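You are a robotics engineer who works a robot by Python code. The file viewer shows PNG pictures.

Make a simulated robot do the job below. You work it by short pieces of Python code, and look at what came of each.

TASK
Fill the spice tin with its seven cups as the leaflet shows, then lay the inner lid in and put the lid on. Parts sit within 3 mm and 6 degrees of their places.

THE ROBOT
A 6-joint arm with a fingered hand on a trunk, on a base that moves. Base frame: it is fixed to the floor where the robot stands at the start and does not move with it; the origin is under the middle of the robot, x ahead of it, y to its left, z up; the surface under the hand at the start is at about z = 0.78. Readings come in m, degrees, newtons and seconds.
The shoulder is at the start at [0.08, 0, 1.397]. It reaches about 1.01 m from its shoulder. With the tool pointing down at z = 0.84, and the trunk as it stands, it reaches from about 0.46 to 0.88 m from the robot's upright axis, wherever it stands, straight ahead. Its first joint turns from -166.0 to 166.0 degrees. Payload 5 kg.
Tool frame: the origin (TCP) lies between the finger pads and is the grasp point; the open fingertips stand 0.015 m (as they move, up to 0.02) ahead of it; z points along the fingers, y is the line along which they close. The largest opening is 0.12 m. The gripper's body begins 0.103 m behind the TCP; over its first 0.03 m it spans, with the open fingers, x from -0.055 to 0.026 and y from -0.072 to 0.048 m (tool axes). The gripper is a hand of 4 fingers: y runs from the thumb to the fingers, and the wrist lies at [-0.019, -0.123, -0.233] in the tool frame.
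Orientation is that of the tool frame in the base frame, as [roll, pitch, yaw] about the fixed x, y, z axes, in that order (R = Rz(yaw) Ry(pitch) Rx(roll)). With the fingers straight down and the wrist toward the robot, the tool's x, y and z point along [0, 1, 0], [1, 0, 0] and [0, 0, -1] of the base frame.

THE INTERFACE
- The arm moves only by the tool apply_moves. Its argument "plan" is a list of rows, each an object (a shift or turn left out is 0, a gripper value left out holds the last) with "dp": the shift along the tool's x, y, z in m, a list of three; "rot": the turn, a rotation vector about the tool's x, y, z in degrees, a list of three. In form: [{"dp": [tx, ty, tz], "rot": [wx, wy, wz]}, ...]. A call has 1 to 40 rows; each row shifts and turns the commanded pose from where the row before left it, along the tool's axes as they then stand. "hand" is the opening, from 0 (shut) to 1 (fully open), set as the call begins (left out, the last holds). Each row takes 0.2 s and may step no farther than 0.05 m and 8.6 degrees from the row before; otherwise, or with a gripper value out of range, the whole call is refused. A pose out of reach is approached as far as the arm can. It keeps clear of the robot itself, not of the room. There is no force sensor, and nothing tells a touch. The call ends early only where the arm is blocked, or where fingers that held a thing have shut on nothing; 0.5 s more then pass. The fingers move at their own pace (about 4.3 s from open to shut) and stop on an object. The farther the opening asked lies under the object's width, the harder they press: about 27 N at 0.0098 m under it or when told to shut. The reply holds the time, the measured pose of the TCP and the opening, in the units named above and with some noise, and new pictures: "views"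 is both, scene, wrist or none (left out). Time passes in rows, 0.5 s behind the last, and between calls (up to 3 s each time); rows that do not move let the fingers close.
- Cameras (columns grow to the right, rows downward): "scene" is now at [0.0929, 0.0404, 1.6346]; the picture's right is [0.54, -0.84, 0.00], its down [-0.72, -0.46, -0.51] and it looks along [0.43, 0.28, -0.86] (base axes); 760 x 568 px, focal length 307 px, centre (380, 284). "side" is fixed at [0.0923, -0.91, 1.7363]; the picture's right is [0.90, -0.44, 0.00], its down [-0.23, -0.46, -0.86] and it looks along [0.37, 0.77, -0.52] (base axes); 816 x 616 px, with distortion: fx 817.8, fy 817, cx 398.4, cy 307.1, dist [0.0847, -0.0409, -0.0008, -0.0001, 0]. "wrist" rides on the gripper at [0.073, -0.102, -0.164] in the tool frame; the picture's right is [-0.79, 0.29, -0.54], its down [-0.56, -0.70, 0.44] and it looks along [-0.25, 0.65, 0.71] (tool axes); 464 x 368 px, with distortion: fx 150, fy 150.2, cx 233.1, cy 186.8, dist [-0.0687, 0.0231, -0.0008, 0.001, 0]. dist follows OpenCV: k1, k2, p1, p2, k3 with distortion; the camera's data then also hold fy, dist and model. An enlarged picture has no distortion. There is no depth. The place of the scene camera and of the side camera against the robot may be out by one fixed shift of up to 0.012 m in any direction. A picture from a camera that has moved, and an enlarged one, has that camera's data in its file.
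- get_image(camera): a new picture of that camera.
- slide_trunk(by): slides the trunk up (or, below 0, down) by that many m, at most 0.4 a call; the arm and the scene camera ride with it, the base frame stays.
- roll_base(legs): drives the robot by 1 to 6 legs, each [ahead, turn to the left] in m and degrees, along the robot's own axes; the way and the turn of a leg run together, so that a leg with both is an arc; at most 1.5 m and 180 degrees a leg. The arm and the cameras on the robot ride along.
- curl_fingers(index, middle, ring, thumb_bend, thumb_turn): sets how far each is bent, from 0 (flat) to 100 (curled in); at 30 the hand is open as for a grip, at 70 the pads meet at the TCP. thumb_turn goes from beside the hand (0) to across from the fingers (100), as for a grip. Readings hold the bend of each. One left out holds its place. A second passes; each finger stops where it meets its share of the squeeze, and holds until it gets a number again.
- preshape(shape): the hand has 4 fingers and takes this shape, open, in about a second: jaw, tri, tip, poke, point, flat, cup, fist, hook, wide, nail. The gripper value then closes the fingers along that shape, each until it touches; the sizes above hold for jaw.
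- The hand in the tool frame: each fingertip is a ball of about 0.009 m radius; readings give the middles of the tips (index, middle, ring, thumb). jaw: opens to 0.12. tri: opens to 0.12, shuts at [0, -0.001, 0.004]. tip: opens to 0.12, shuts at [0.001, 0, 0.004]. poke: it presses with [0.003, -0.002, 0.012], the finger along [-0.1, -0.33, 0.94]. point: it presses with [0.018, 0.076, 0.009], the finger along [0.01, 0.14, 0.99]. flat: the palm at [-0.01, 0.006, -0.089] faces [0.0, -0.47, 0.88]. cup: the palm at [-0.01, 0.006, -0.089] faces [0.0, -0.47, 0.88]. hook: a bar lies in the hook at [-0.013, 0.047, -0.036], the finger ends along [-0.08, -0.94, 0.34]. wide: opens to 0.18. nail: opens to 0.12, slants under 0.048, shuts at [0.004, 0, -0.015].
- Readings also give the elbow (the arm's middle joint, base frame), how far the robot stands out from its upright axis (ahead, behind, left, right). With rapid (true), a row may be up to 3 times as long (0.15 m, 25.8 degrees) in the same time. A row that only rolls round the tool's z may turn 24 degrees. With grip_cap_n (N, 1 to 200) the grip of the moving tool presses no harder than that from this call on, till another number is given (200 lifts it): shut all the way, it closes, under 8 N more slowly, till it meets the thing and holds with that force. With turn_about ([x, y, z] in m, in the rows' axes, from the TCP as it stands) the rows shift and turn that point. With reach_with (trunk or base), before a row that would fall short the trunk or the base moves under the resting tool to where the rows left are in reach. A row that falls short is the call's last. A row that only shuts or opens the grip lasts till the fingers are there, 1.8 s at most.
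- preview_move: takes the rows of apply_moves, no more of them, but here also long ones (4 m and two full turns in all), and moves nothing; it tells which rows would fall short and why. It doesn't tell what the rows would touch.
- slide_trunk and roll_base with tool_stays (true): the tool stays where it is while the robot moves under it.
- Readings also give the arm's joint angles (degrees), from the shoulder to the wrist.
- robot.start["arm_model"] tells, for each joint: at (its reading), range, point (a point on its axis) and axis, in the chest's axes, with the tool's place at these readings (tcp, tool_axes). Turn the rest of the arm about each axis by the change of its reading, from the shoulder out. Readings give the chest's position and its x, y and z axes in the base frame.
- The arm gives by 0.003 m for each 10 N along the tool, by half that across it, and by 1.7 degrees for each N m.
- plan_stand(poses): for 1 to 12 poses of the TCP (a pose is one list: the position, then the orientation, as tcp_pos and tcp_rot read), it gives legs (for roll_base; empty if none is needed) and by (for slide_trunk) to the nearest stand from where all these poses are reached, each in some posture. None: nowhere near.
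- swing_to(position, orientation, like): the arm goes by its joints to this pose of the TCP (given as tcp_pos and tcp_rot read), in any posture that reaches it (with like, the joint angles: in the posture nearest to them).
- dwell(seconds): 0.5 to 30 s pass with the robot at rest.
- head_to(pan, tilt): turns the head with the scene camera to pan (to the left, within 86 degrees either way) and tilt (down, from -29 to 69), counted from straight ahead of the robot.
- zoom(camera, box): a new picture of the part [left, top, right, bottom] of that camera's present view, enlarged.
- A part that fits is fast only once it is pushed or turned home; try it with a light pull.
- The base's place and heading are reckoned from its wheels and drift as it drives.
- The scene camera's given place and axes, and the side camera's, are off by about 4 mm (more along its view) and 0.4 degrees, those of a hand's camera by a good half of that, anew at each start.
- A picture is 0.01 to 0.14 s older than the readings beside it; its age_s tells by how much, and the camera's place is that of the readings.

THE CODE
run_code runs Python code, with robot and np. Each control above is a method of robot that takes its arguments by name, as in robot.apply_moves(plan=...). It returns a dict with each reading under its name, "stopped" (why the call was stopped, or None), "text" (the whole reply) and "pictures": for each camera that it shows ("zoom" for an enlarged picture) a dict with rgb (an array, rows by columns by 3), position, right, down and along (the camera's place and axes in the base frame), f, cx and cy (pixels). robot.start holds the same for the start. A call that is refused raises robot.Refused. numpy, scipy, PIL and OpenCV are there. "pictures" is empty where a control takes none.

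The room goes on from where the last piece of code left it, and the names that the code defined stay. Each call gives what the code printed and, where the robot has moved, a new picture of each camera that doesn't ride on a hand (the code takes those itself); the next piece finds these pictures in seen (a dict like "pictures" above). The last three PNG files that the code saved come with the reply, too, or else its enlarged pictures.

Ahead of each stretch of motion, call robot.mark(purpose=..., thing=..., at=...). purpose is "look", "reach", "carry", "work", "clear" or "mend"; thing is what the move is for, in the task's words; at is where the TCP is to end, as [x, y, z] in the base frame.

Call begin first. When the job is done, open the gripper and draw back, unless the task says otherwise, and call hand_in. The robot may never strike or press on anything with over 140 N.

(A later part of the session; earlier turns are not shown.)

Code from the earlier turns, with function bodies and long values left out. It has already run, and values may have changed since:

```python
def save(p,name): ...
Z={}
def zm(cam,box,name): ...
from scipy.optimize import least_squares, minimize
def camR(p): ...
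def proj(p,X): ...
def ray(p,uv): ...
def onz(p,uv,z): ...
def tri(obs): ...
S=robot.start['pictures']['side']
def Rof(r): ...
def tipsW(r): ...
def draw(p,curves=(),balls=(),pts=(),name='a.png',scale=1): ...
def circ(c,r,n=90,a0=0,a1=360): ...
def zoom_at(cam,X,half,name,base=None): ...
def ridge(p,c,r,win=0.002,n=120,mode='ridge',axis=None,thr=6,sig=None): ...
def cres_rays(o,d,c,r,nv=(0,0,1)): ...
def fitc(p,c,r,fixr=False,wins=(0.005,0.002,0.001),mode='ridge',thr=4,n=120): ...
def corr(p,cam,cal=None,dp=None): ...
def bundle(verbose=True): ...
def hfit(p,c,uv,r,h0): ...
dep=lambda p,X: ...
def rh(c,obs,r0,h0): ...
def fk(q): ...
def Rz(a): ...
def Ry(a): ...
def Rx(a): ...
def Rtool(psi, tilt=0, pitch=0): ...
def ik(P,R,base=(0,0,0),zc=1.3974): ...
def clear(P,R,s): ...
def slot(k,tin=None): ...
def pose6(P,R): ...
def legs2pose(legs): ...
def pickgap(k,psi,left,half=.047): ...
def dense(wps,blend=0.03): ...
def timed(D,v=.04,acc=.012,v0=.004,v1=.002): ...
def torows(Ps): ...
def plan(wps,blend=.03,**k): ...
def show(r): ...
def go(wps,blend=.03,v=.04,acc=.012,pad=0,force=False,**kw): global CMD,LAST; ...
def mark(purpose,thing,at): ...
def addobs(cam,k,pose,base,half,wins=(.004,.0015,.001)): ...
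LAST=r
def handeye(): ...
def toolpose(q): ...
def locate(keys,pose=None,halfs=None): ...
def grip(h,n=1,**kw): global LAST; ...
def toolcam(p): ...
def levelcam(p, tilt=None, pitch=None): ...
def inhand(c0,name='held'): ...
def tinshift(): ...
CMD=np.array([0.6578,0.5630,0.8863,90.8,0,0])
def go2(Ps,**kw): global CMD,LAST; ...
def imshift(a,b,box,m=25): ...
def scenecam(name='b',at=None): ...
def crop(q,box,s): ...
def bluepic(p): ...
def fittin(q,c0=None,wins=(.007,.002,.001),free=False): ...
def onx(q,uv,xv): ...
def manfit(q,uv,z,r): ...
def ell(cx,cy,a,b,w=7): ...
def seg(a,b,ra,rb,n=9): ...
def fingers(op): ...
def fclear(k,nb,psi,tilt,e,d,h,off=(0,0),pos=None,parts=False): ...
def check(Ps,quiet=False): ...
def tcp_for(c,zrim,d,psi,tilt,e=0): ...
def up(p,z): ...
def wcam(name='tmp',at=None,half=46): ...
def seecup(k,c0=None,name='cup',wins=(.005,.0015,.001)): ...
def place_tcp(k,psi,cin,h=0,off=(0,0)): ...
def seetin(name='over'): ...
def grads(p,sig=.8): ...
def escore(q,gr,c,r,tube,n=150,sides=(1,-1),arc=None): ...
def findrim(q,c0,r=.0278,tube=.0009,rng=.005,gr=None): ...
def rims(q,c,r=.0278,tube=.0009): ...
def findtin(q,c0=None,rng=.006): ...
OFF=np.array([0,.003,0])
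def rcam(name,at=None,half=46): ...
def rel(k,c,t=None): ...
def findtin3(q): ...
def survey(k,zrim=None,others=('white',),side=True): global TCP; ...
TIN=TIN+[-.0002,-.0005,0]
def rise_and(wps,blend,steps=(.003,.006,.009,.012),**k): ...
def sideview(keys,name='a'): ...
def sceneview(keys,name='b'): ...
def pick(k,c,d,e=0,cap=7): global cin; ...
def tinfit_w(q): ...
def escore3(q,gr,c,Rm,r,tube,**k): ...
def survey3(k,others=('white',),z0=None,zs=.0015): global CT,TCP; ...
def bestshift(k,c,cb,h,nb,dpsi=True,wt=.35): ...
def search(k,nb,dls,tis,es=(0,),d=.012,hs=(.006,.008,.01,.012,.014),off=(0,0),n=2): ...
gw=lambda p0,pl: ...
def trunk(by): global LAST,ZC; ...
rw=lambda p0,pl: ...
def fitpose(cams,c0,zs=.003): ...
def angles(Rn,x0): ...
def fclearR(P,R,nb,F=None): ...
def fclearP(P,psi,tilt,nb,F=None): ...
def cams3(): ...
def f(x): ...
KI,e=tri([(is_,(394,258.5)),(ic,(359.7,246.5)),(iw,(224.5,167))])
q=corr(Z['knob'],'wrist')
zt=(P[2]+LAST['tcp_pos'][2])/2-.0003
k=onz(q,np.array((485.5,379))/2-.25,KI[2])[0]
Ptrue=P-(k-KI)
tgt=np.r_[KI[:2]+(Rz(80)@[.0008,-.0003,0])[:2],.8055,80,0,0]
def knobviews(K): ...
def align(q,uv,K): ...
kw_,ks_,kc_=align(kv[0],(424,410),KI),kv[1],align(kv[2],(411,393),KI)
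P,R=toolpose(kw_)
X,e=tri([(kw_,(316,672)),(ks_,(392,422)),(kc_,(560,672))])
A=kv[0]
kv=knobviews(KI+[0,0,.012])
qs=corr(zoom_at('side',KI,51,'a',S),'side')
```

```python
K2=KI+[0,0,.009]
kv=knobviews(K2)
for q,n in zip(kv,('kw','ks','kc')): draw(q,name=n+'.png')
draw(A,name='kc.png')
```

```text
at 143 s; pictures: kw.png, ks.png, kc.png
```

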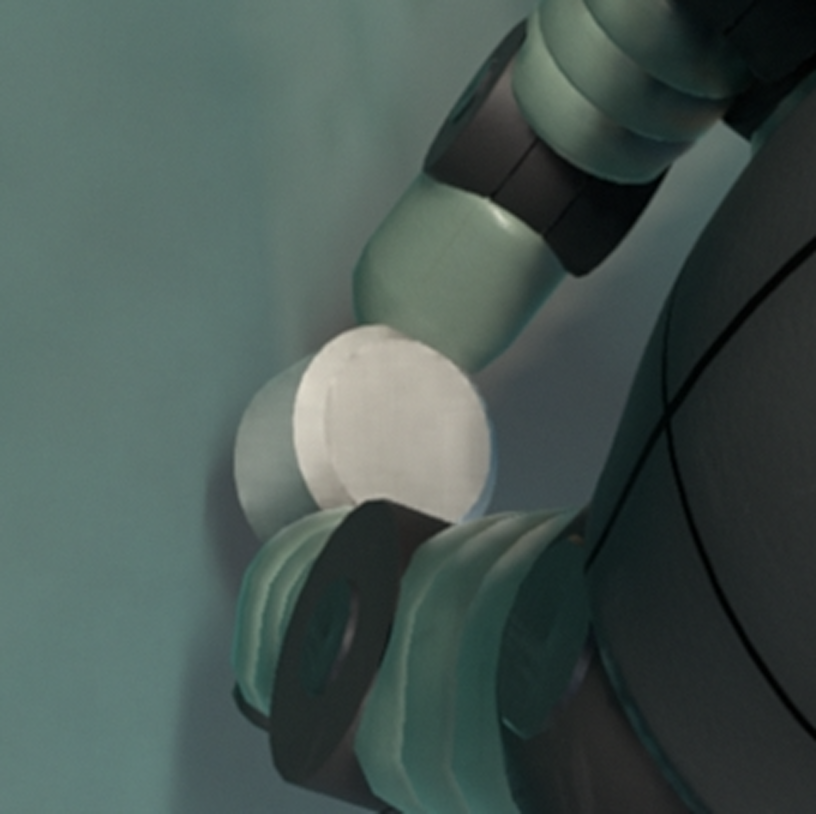

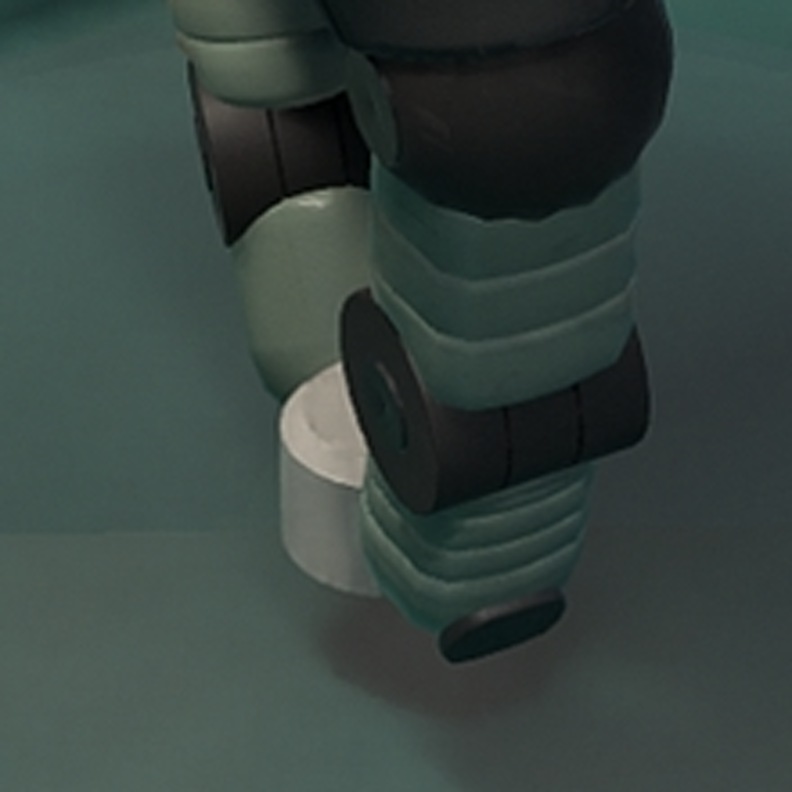

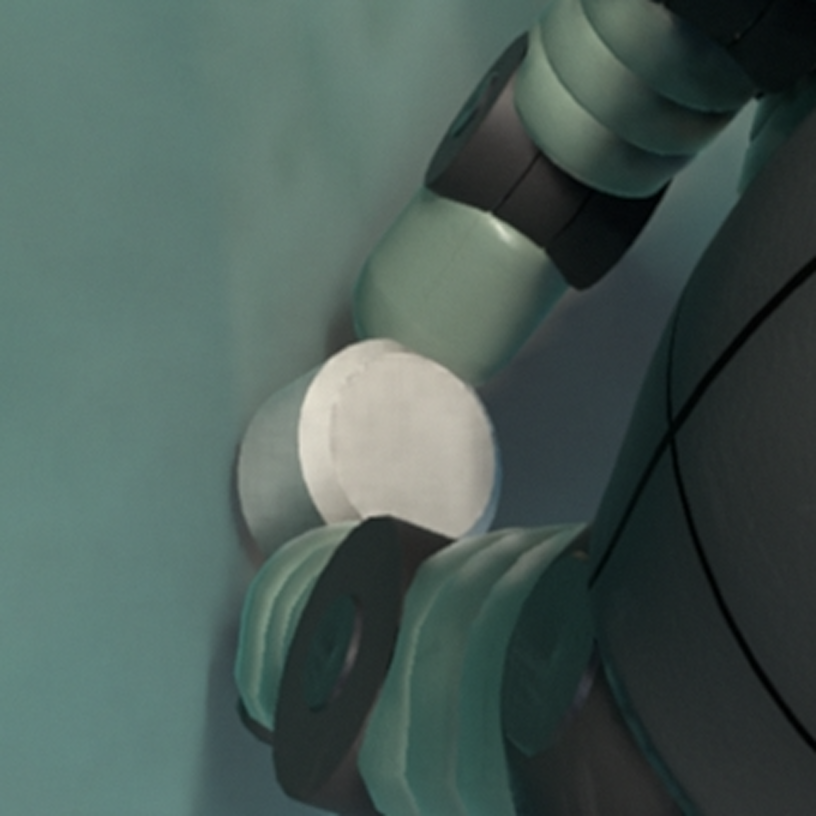

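```python
KB=[185,185,262,247]
a_=zm('wrist',KB,'k0'); r=robot.dwell(seconds=1.0); show(r); b_=zm('wrist',KB,'k1')
draw(b_,name='k1.png',scale=2)
u=proj(corr(b_,'wrist',dp=np.r_[-OFF,0,0,0]),K2+[0,-.003,0])[0].astype(int); print(u)
print('knob',imshift(a_,b_,(u[0]-75,u[1]-50,u[0]-5,u[1]+25),m=10))
KREF=b_; KU=u
```

```text
t 144.3 stopped None tcp [0.6786, 0.3239, 0.8155] err mm [1.1 4.7 1.1] rot err [-0.21  0.54  0.2 ] w 0.015
   tips [[0.0027, 0.0128, 0.0053], [-0.0105, -0.0025, -0.0703], [-0.0327, -0.0064, -0.0777], [0.0, -0.0233, 0.0034]] q [33.3, 20.2, 0.0, 85.4, 35.4, -93.4, -67.4] chest [0.1065, 0.0892, 1.3626]
[261 230]
knob (np.float64(0.0), np.float64(-0.11), 1.0)
at 144 s; pictures: scene, side, k0.png, k1.png
```

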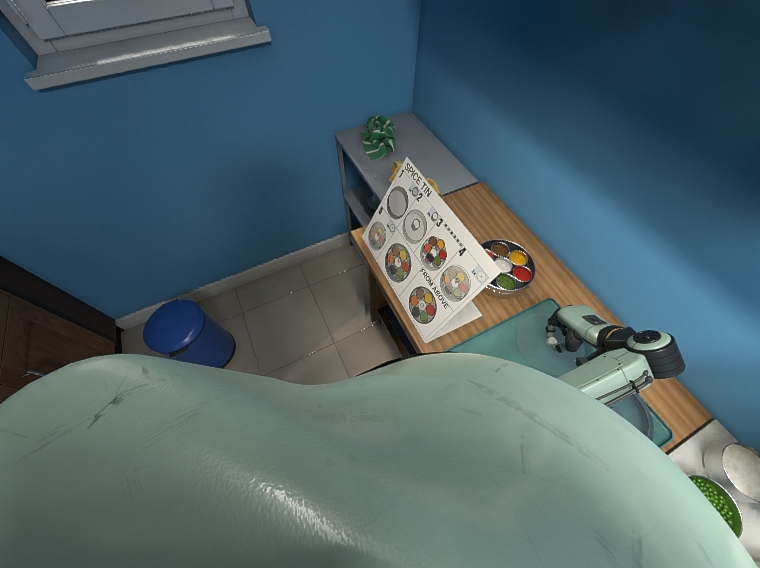

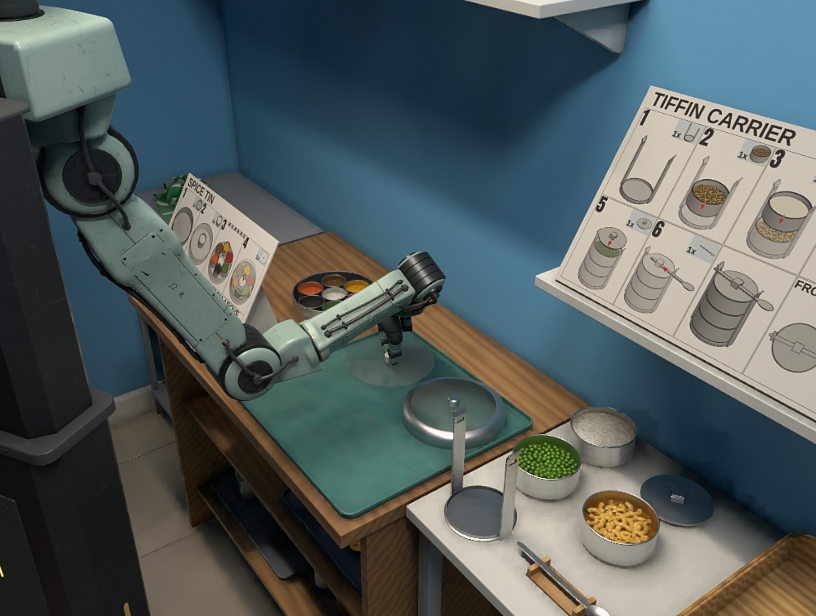

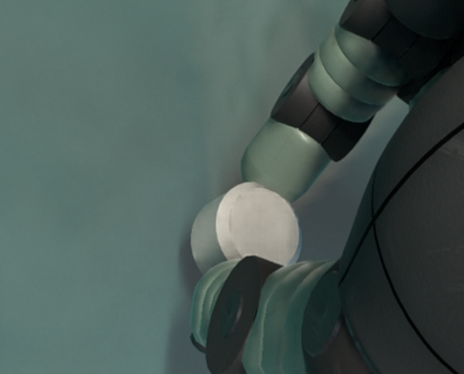

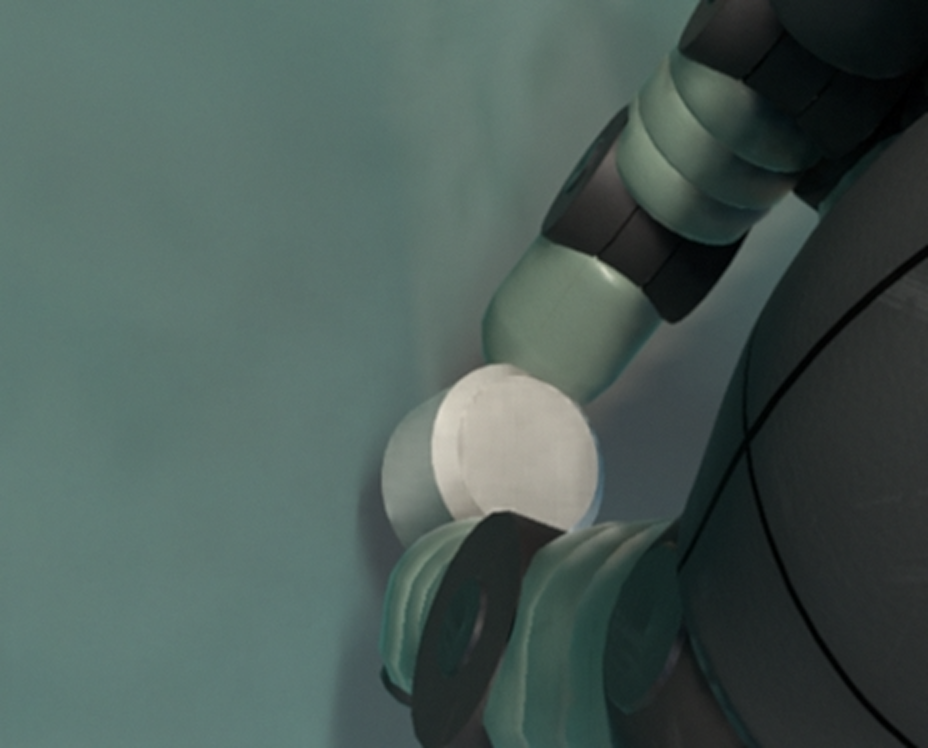

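```python
import inspect
print(CMD, TIN, OFF)
print(imshift(KREF,zm('wrist',KB,'k1'),(KU[0]-75,KU[1]-50,KU[0]-5,KU[1]+25),m=10))
```

```text
[ 0.6775  0.3192  0.8144 80.      0.      0.    ] [0.6591 0.5663 0.8349] [0.    0.003 0.   ]
(np.float64(0.0), np.float64(-0.11), 1.0)
at 144 s; pictures: k1.png
```

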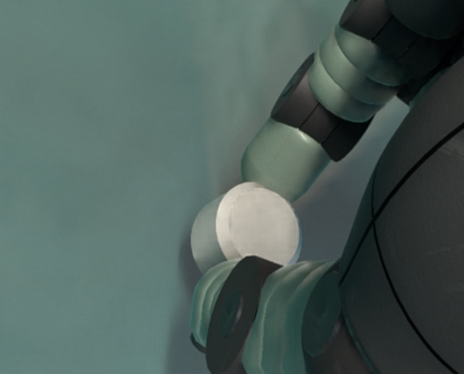

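```python
a=robot.get_image(camera='scene')['pictures']['scene']; save(a,'sc.png')
b=robot.get_image(camera='wrist')['pictures']['wrist']; save(b,'wr.png')
qs=zoom_at('side',np.array([.67,.42,.82]),110,'sd',S)
print(LAST['tcp_pos'],LAST['tcp_rot'],LAST['fingertips'])
```

```text
[0.6785, 0.3238, 0.8156] [-179.7, -0.5, 170.2] [[0.0027, 0.0128, 0.0053], [-0.0103, -0.0024, -0.068], [-0.0335, -0.0062, -0.0764], [0.0, -0.0233, 0.0034]]
at 144 s; pictures: sc.png, wr.png, sd.png
```

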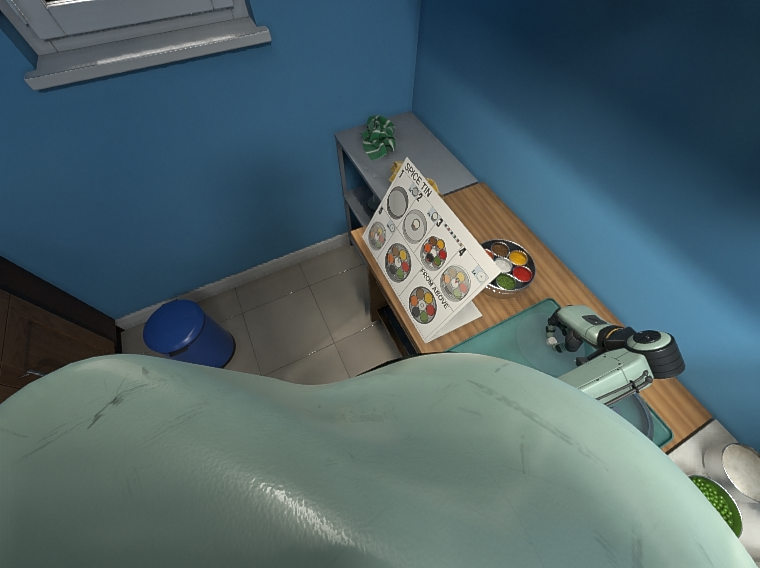

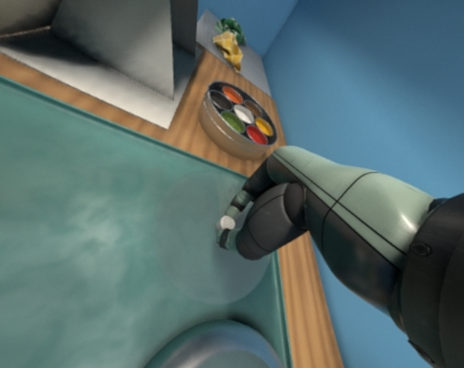

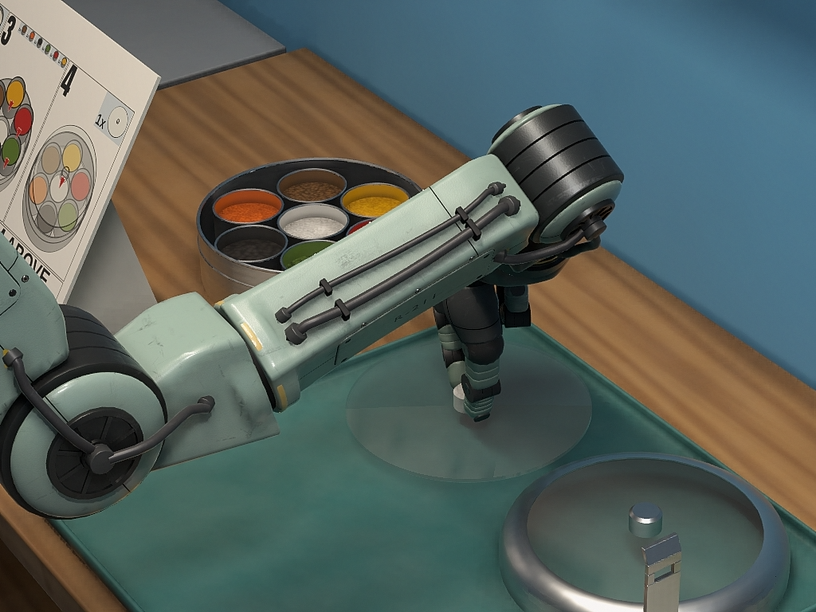

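```python
zm('scene',[345,200,505,320],'lf')
R=Rtool(*CMD[3:]); Kc=CMD[:3]+R@np.array([.001,-.005,.001])
qs=corr(zoom_at('side',Kc-[0,0,.013],51,'a',S),'side')
qw=rcam('w',Kc-[0,0,.013],80)
P0=Kc-[0,0,.0133]
draw(qs,curves=[circ(P0,.0885,60),circ(Kc,.009,16)],name='a.png')
draw(qw,curves=[circ(P0,.0885,60),circ(Kc,.009,16)],name='w.png',scale=2)
print(Kc)
```

```text
[0.6756 0.3145 0.8134]
at 144 s; pictures: lf.png, a.png, w.png
```

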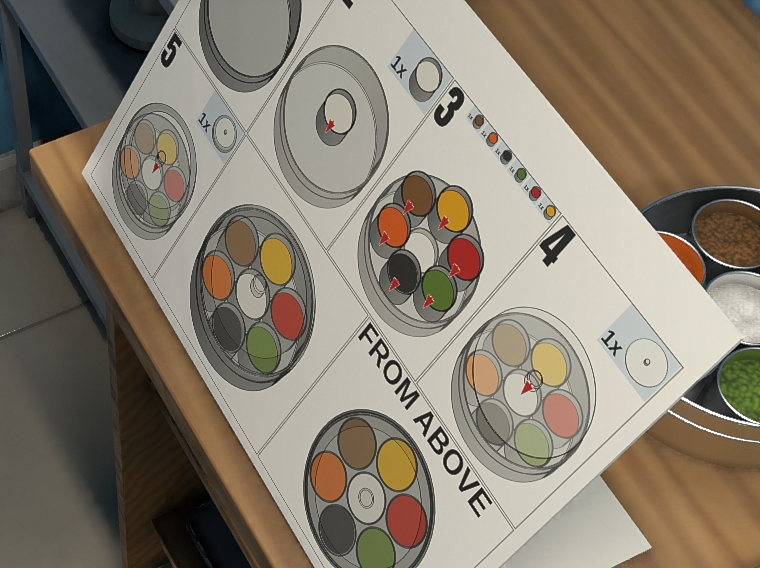

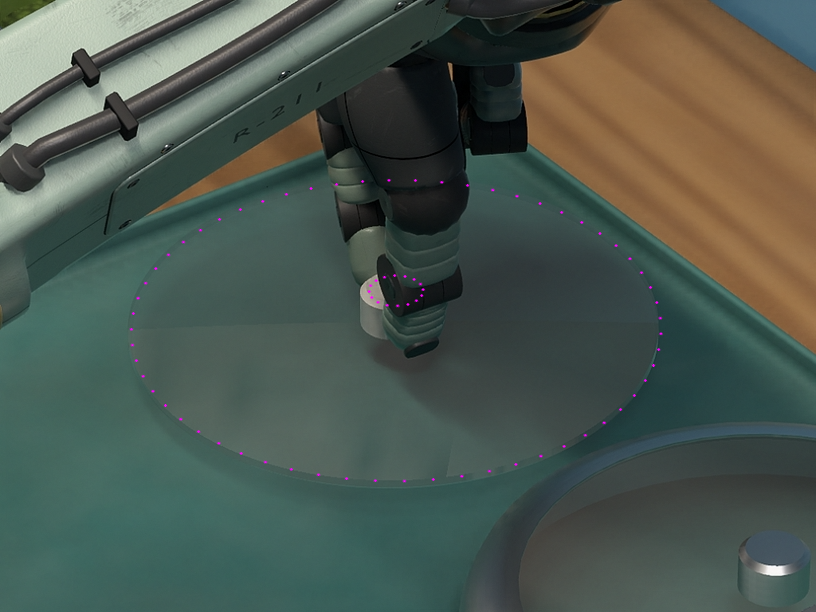

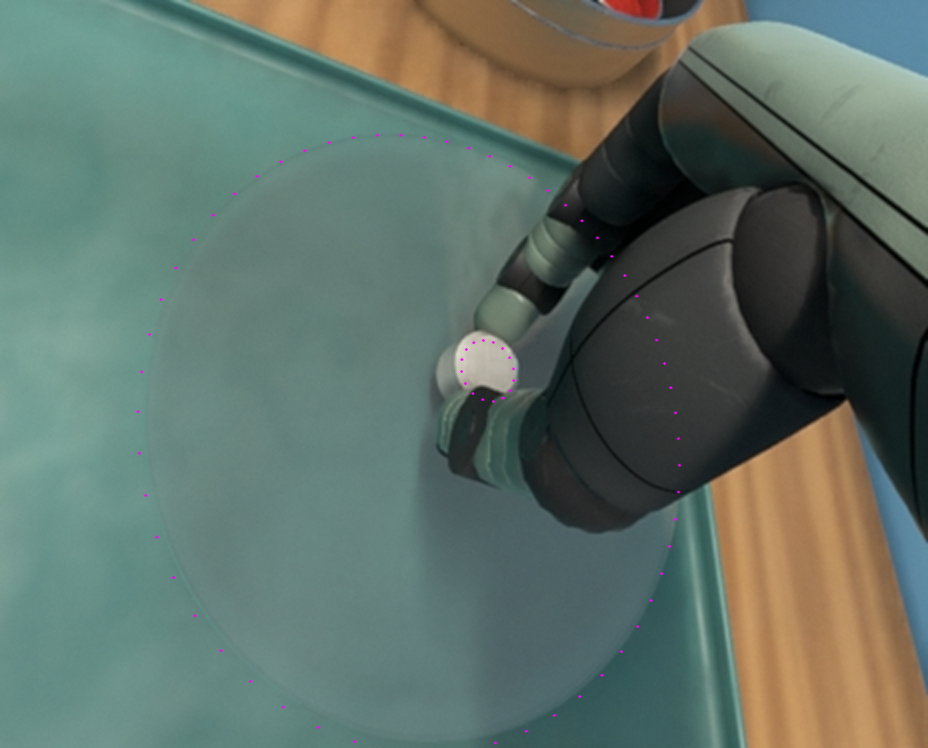

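```python
def redpic(q):
    p=dict(q); im=q['rgb'].astype(float); g=(im[...,0]-.8*im[...,1])*6+128; p['rgb']=np.repeat(g[...,None],3,2); return p
def nvec(a,b): v=np.array([a,b,1.]); return v/np.linalg.norm(v)
def axm(n):
    x=np.cross([0,1,0],n); x/=np.linalg.norm(x); return np.c_[x,np.cross(n,x),n]
def platefit(qq,P0,r=.0885,wins=(.005,.003),thr=5,pre=redpic,mode='dn',sig=1.3):
    x=np.r_[P0,0,0]
    for w in wins:
        uvs=[ridge(pre(q),x[:3],r,w,n=240,mode=mode,axis=axm(nvec(*x[3:])),thr=thr,sig=sig) for q in qq]
        ds=[ray(q,u) for q,u in zip(qq,uvs)]
        f=lambda v:np.concatenate([cres_rays(q['position'],d,v[:3],r,nvec(*v[3:]))/.0004 for q,d in zip(qq,ds)])
        x=least_squares(f,x,loss='cauchy',x_scale=[.001]*3+[.01]*2).x
    es=[cres_rays(q['position'],d,x[:3],r,nvec(*x[3:])) for q,d in zip(qq,ds)]
    return x,[u[abs(e)<.0008] for u,e in zip(uvs,es)]
for qq in ([qs],[qw],[qs,qw]):
    x,uv=platefit(qq,P0); print(x[:3],np.degrees(x[3:]),[len(u) for u in uv])
C=circ([0,0,0],.0885,60)@axm(nvec(*x[3:])).T+x[:3]
draw(qs,curves=[C],pts=uv[0],name='a.png'); draw(qw,curves=[C],pts=uv[1],name='w.png',scale=2)
```

```text
[0.6738 0.3129 0.8026] [-0.4525 -0.3723] [179]
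[0.6769 0.3166 0.7987] [-0.5671 -0.0381] [164]
[0.6765 0.3169 0.7988] [-0.9106  0.0777] [130, 165]
at 144 s; pictures: a.png, w.png
```

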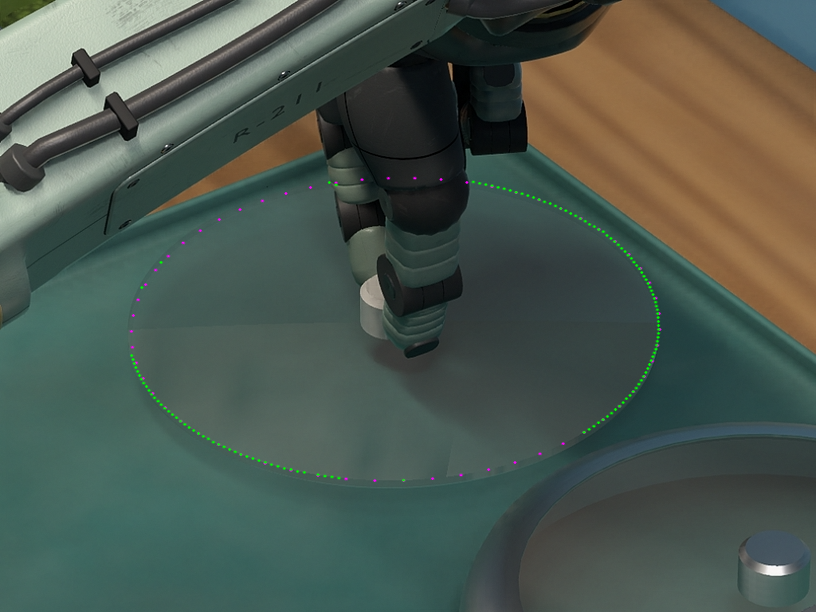

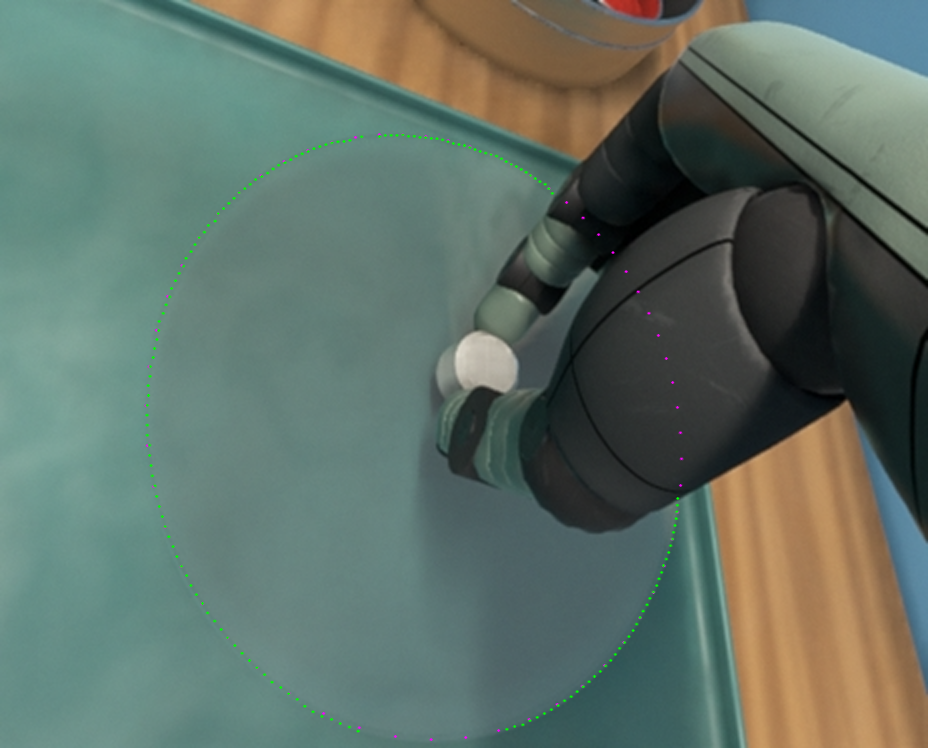

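```python
T=np.array([.660,.569,.863,90,0,0])
mark('carry','inner lid',[.660,.569,.845])
Ps=plan([up(CMD,.868),np.r_[.672,.43,.870,85,0,0],np.r_[.660,.569,.868,90,0,0],T],blend=.03,v=.03,acc=.007,v0=.003)
r=go2(Ps)
print(imshift(KREF,zm('wrist',KB,'k1'),(KU[0]-75,KU[1]-50,KU[0]-5,KU[1]+25),m=10))
qs=corr(zoom_at('side',TIN+[0,0,.01],51,'a',S),'side'); qw=rcam('over',TIN,92)
```

```text
rows 15 q2min 20 q4max 92 q6min -99 Dmax 0.654 net clearance forearm,hand [0.0446 0.0539] [15 13]
t 147.7 stopped None tcp [0.6629, 0.5735, 0.864] err mm [2.9 4.5 1. ] rot err [-0.1  0.4 -0.1] w 0.0126
   tips [[0.0019, 0.0134, 0.0061], [-0.0105, -0.0025, -0.0703], [-0.0333, -0.0046, -0.0781], [0.0012, -0.0216, 0.0038]] q [8.8, 34.6, 0.0, 69.8, 31.3, -84.3, -56.2] chest [0.1066, 0.0894, 1.3626]
(np.float64(0.56), np.float64(-4.56), 0.91)
at 148 s; pictures: scene, side, k1.png, a.png, over.png
```

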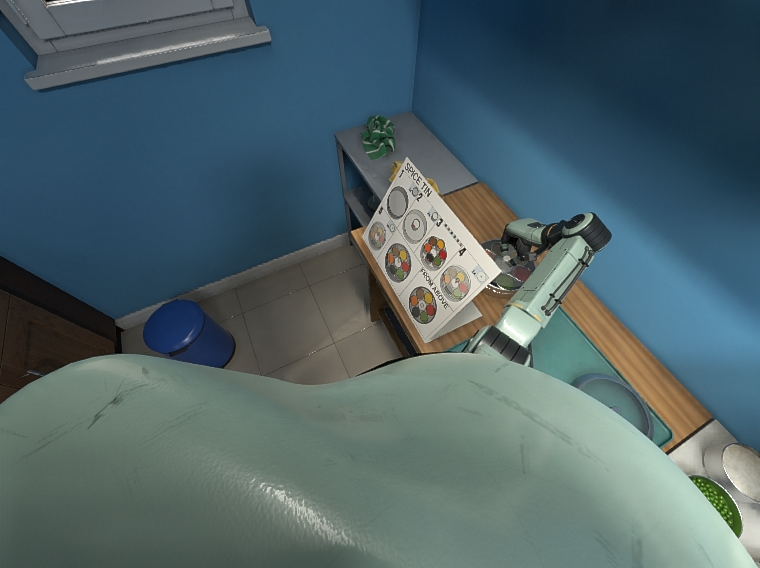

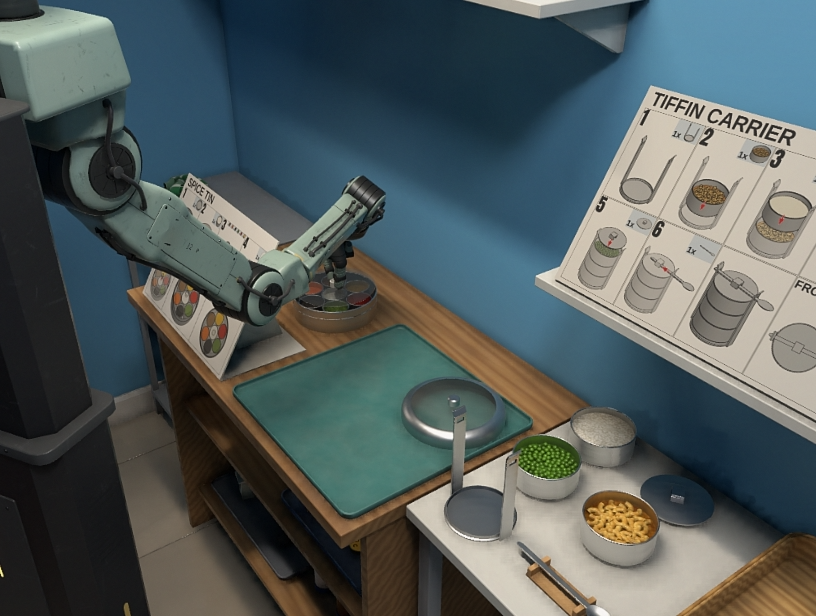

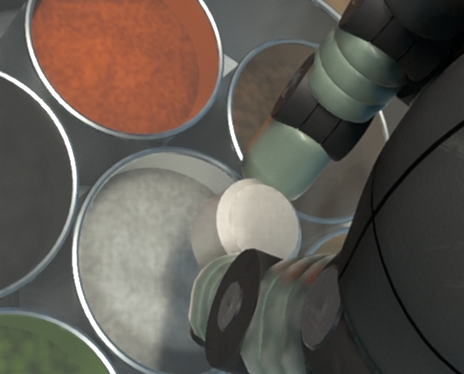

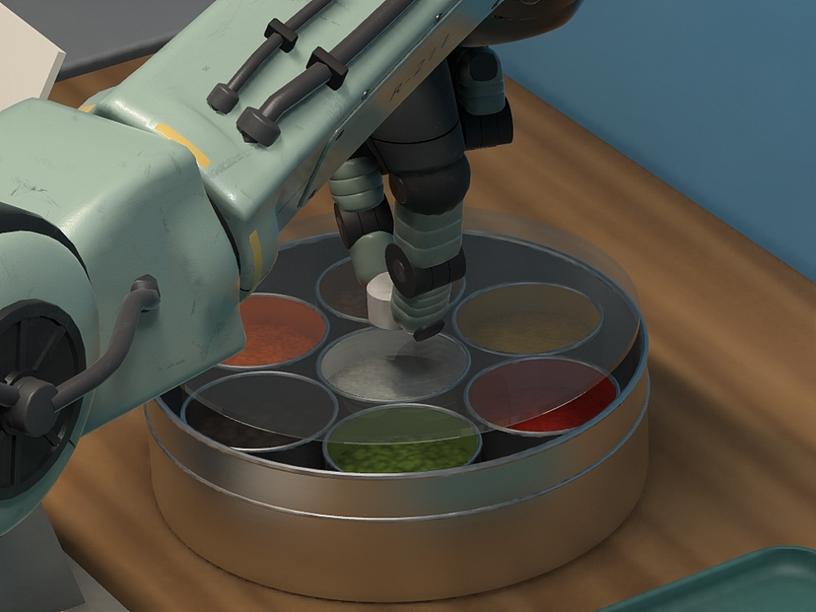

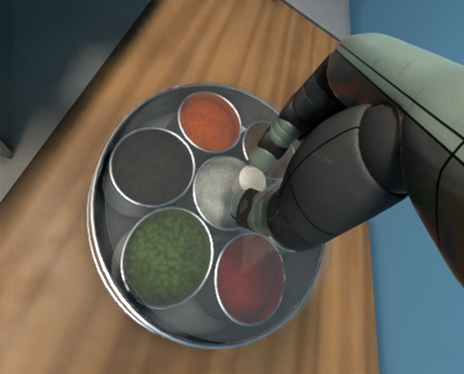

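```python
ct,uv,e=tinfit_w(qw); print('wrist tin',ct,len(uv),e)
qw2=dict(qw); qw2['position']=qw['position']-(ct-TIN)
ts,s=findtin(qs,rng=.002); print('side',ts,s); qs2=dict(qs); qs2['position']=qs['position']-(ts-TIN)
qc=corr(zoom_at('scene',TIN,47,'b'),'scene'); tc,s=findtin(qc,TIN+[.002,.0025,0],rng=.002); print('scene',tc,s); qc['position']=qc['position']-(tc-TIN)
tp,tR=toolpose(qw2)[:2] if isinstance(toolpose(qw2),tuple) else (None,None)
print(tp)
P0=tp+tR@np.array([.0009,-.0036,.0169]); print('plate by hand',P0,(P0-TIN)*1000)
for q,n,s_ in ((qw2,'w.png',2.4),(qs2,'a.png',1.4),(qc,'b.png',1.4)):
    draw(q,curves=[circ(P0,.0885,48),circ(P0+[0,0,.0148],.009,16)],name=n,scale=s_)
```

```text
wrist tin [0.6593 0.5663 0.836 ] 187 0.20471664028886866
side [0.6591 0.5663 0.8349] 0.6659879603918214
scene [0.6613 0.569  0.8349] 0.3224357436365556
[0.6631 0.5703 0.8622]
plate by hand [0.6621 0.5667 0.8453] [ 2.9207  0.3654 10.3889]
at 148 s; pictures: w.png, a.png, b.png
```

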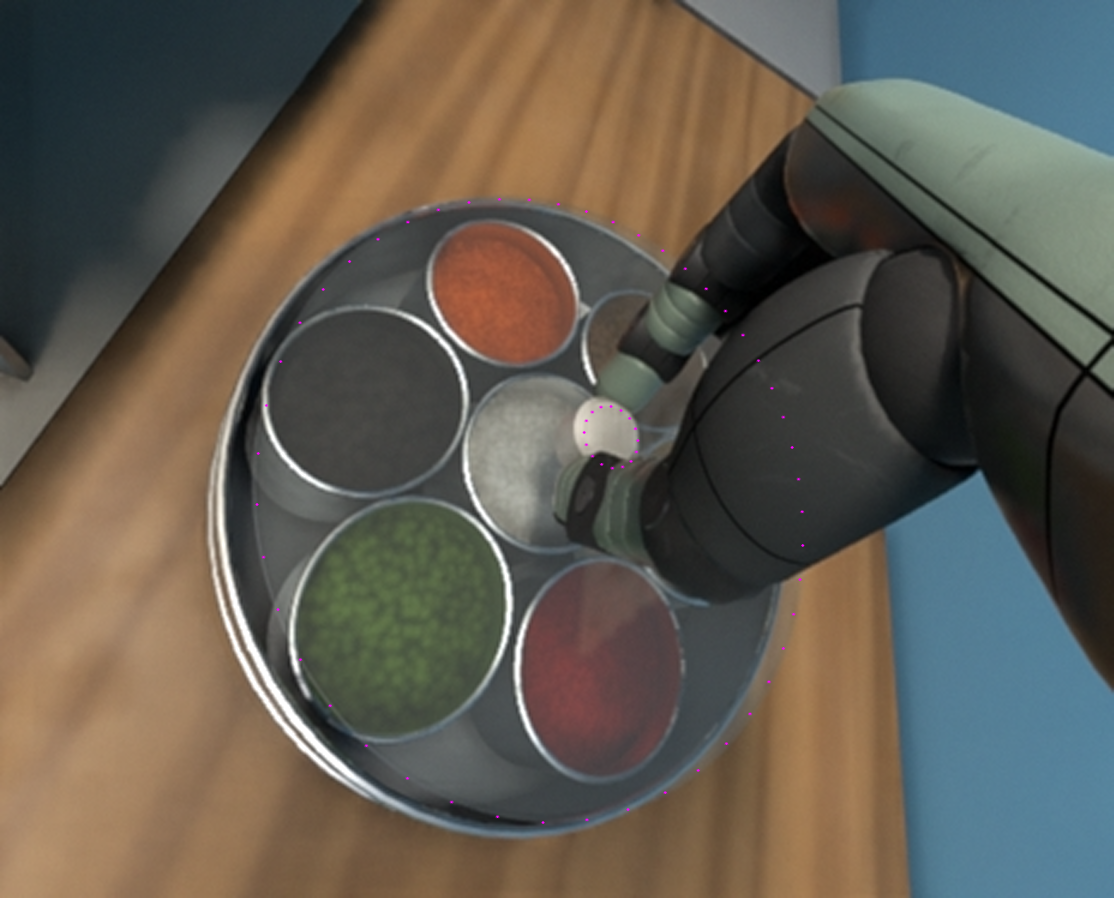

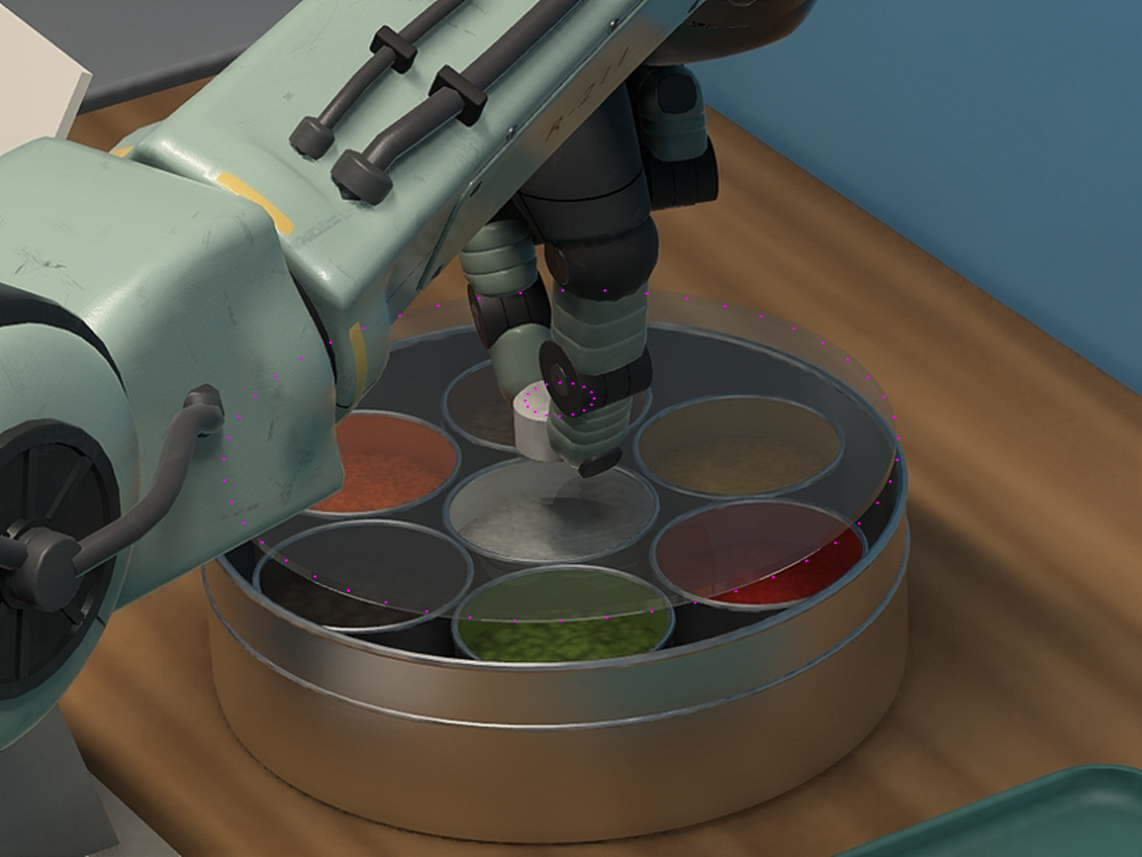

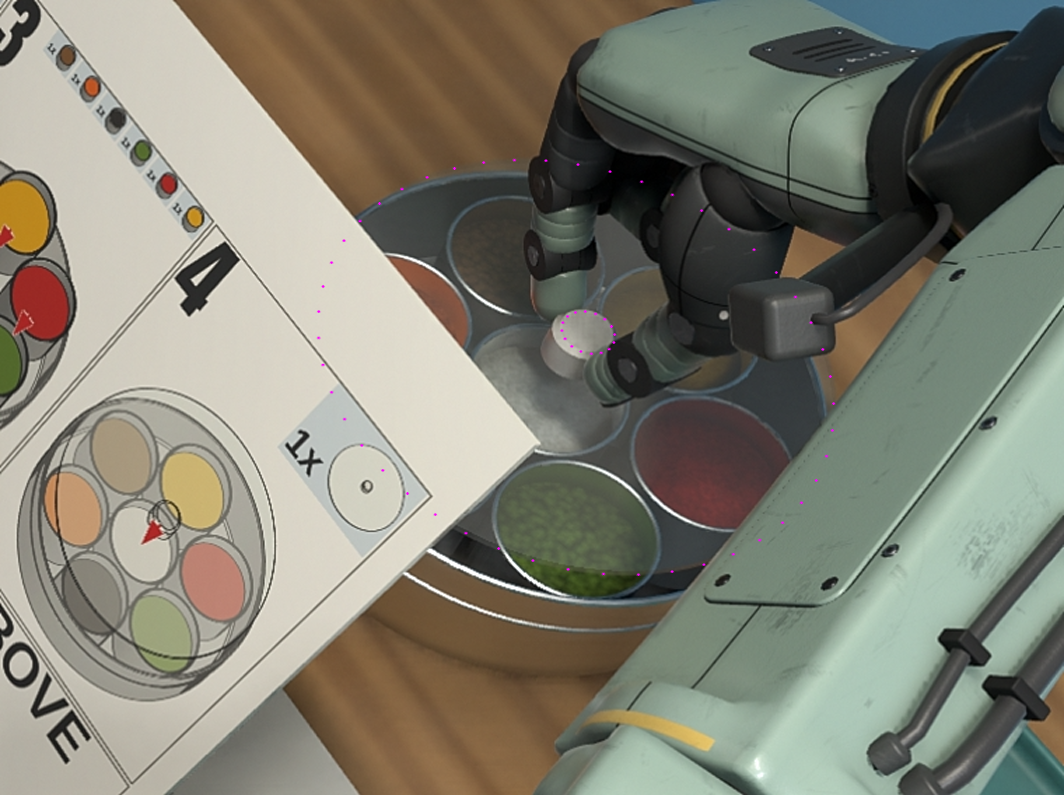

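```python
Ps=np.array([CMD,CMD+[-.0012,-.0003,-.002,0,0,0],CMD+[-.002,-.0005,-.005,0,0,0],CMD+[-.002,-.0005,-.0065,0,0,0]])
r=go2(Ps)
def views3():
    qw=rcam('over',TIN,92); ct,uv,e=tinfit_w(qw); print('wrist tin',ct,len(uv),round(e,2)); qw['position']=qw['position']-(ct-TIN)
    qs=corr(zoom_at('side',TIN+[0,0,.01],51,'a',S),'side'); ts,s=findtin(qs,rng=.002); print('side',ts,round(s,2)); qs['position']=qs['position']-(ts-TIN)
    qc=corr(zoom_at('scene',TIN,47,'b'),'scene'); tc,s=findtin(qc,TIN+[.002,.0025,0],rng=.002); print('scene',tc,round(s,2)); qc['position']=qc['position']-(tc-TIN)
    return qw,qs,qc
print(imshift(KREF,zm('wrist',KB,'k1'),(KU[0]-45,KU[1]-50,KU[0]+35,KU[1]+15),m=10))
qw,qs,qc=views3(); tp,tR=toolpose(qw)[:2]
P0=tp+tR@np.array([.0012,-.0033,.0169]); print('plate by hand',P0,(P0-TIN)*1000)
for q,n,s_ in ((qw,'w.png',2.4),(qs,'a.png',1.4),(qc,'b.png',1.4)):
    draw(q,curves=[circ(P0,.0885,48),circ(P0+[0,0,.0148],.009,16)],name=n,scale=s_)
```

```text
rows 3 q2min 33 q4max 71 q6min -85 Dmax 0.655 net clearance forearm,hand [0.0439 0.0538] [3 2]
t 148.6 stopped None tcp [0.6606, 0.5729, 0.8573] err mm [2.6 4.4 0.8] rot err [ 0.   0.4 -0.1] w 0.0126
   tips [[0.0032, 0.0134, 0.0058], [-0.0105, -0.0025, -0.0703], [-0.0333, -0.0046, -0.0781], [-0.0005, -0.0213, 0.0043]] q [8.8, 34.1, 0.0, 69.6, 31.4, -83.7, -56.6] chest [0.1066, 0.0894, 1.3626]
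(np.float64(0.22), np.float64(-3.56), 0.94)
wrist tin [0.6587 0.5667 0.8346] 194 0.18
side [0.6592 0.5662 0.8349] 0.65
scene [0.6612 0.5692 0.8349] 0.34
plate by hand [0.6598 0.5659 0.8389] [ 0.6568 -0.4758  4.0487]
at 149 s; pictures: scene, side, w.png, a.png, b.png
```

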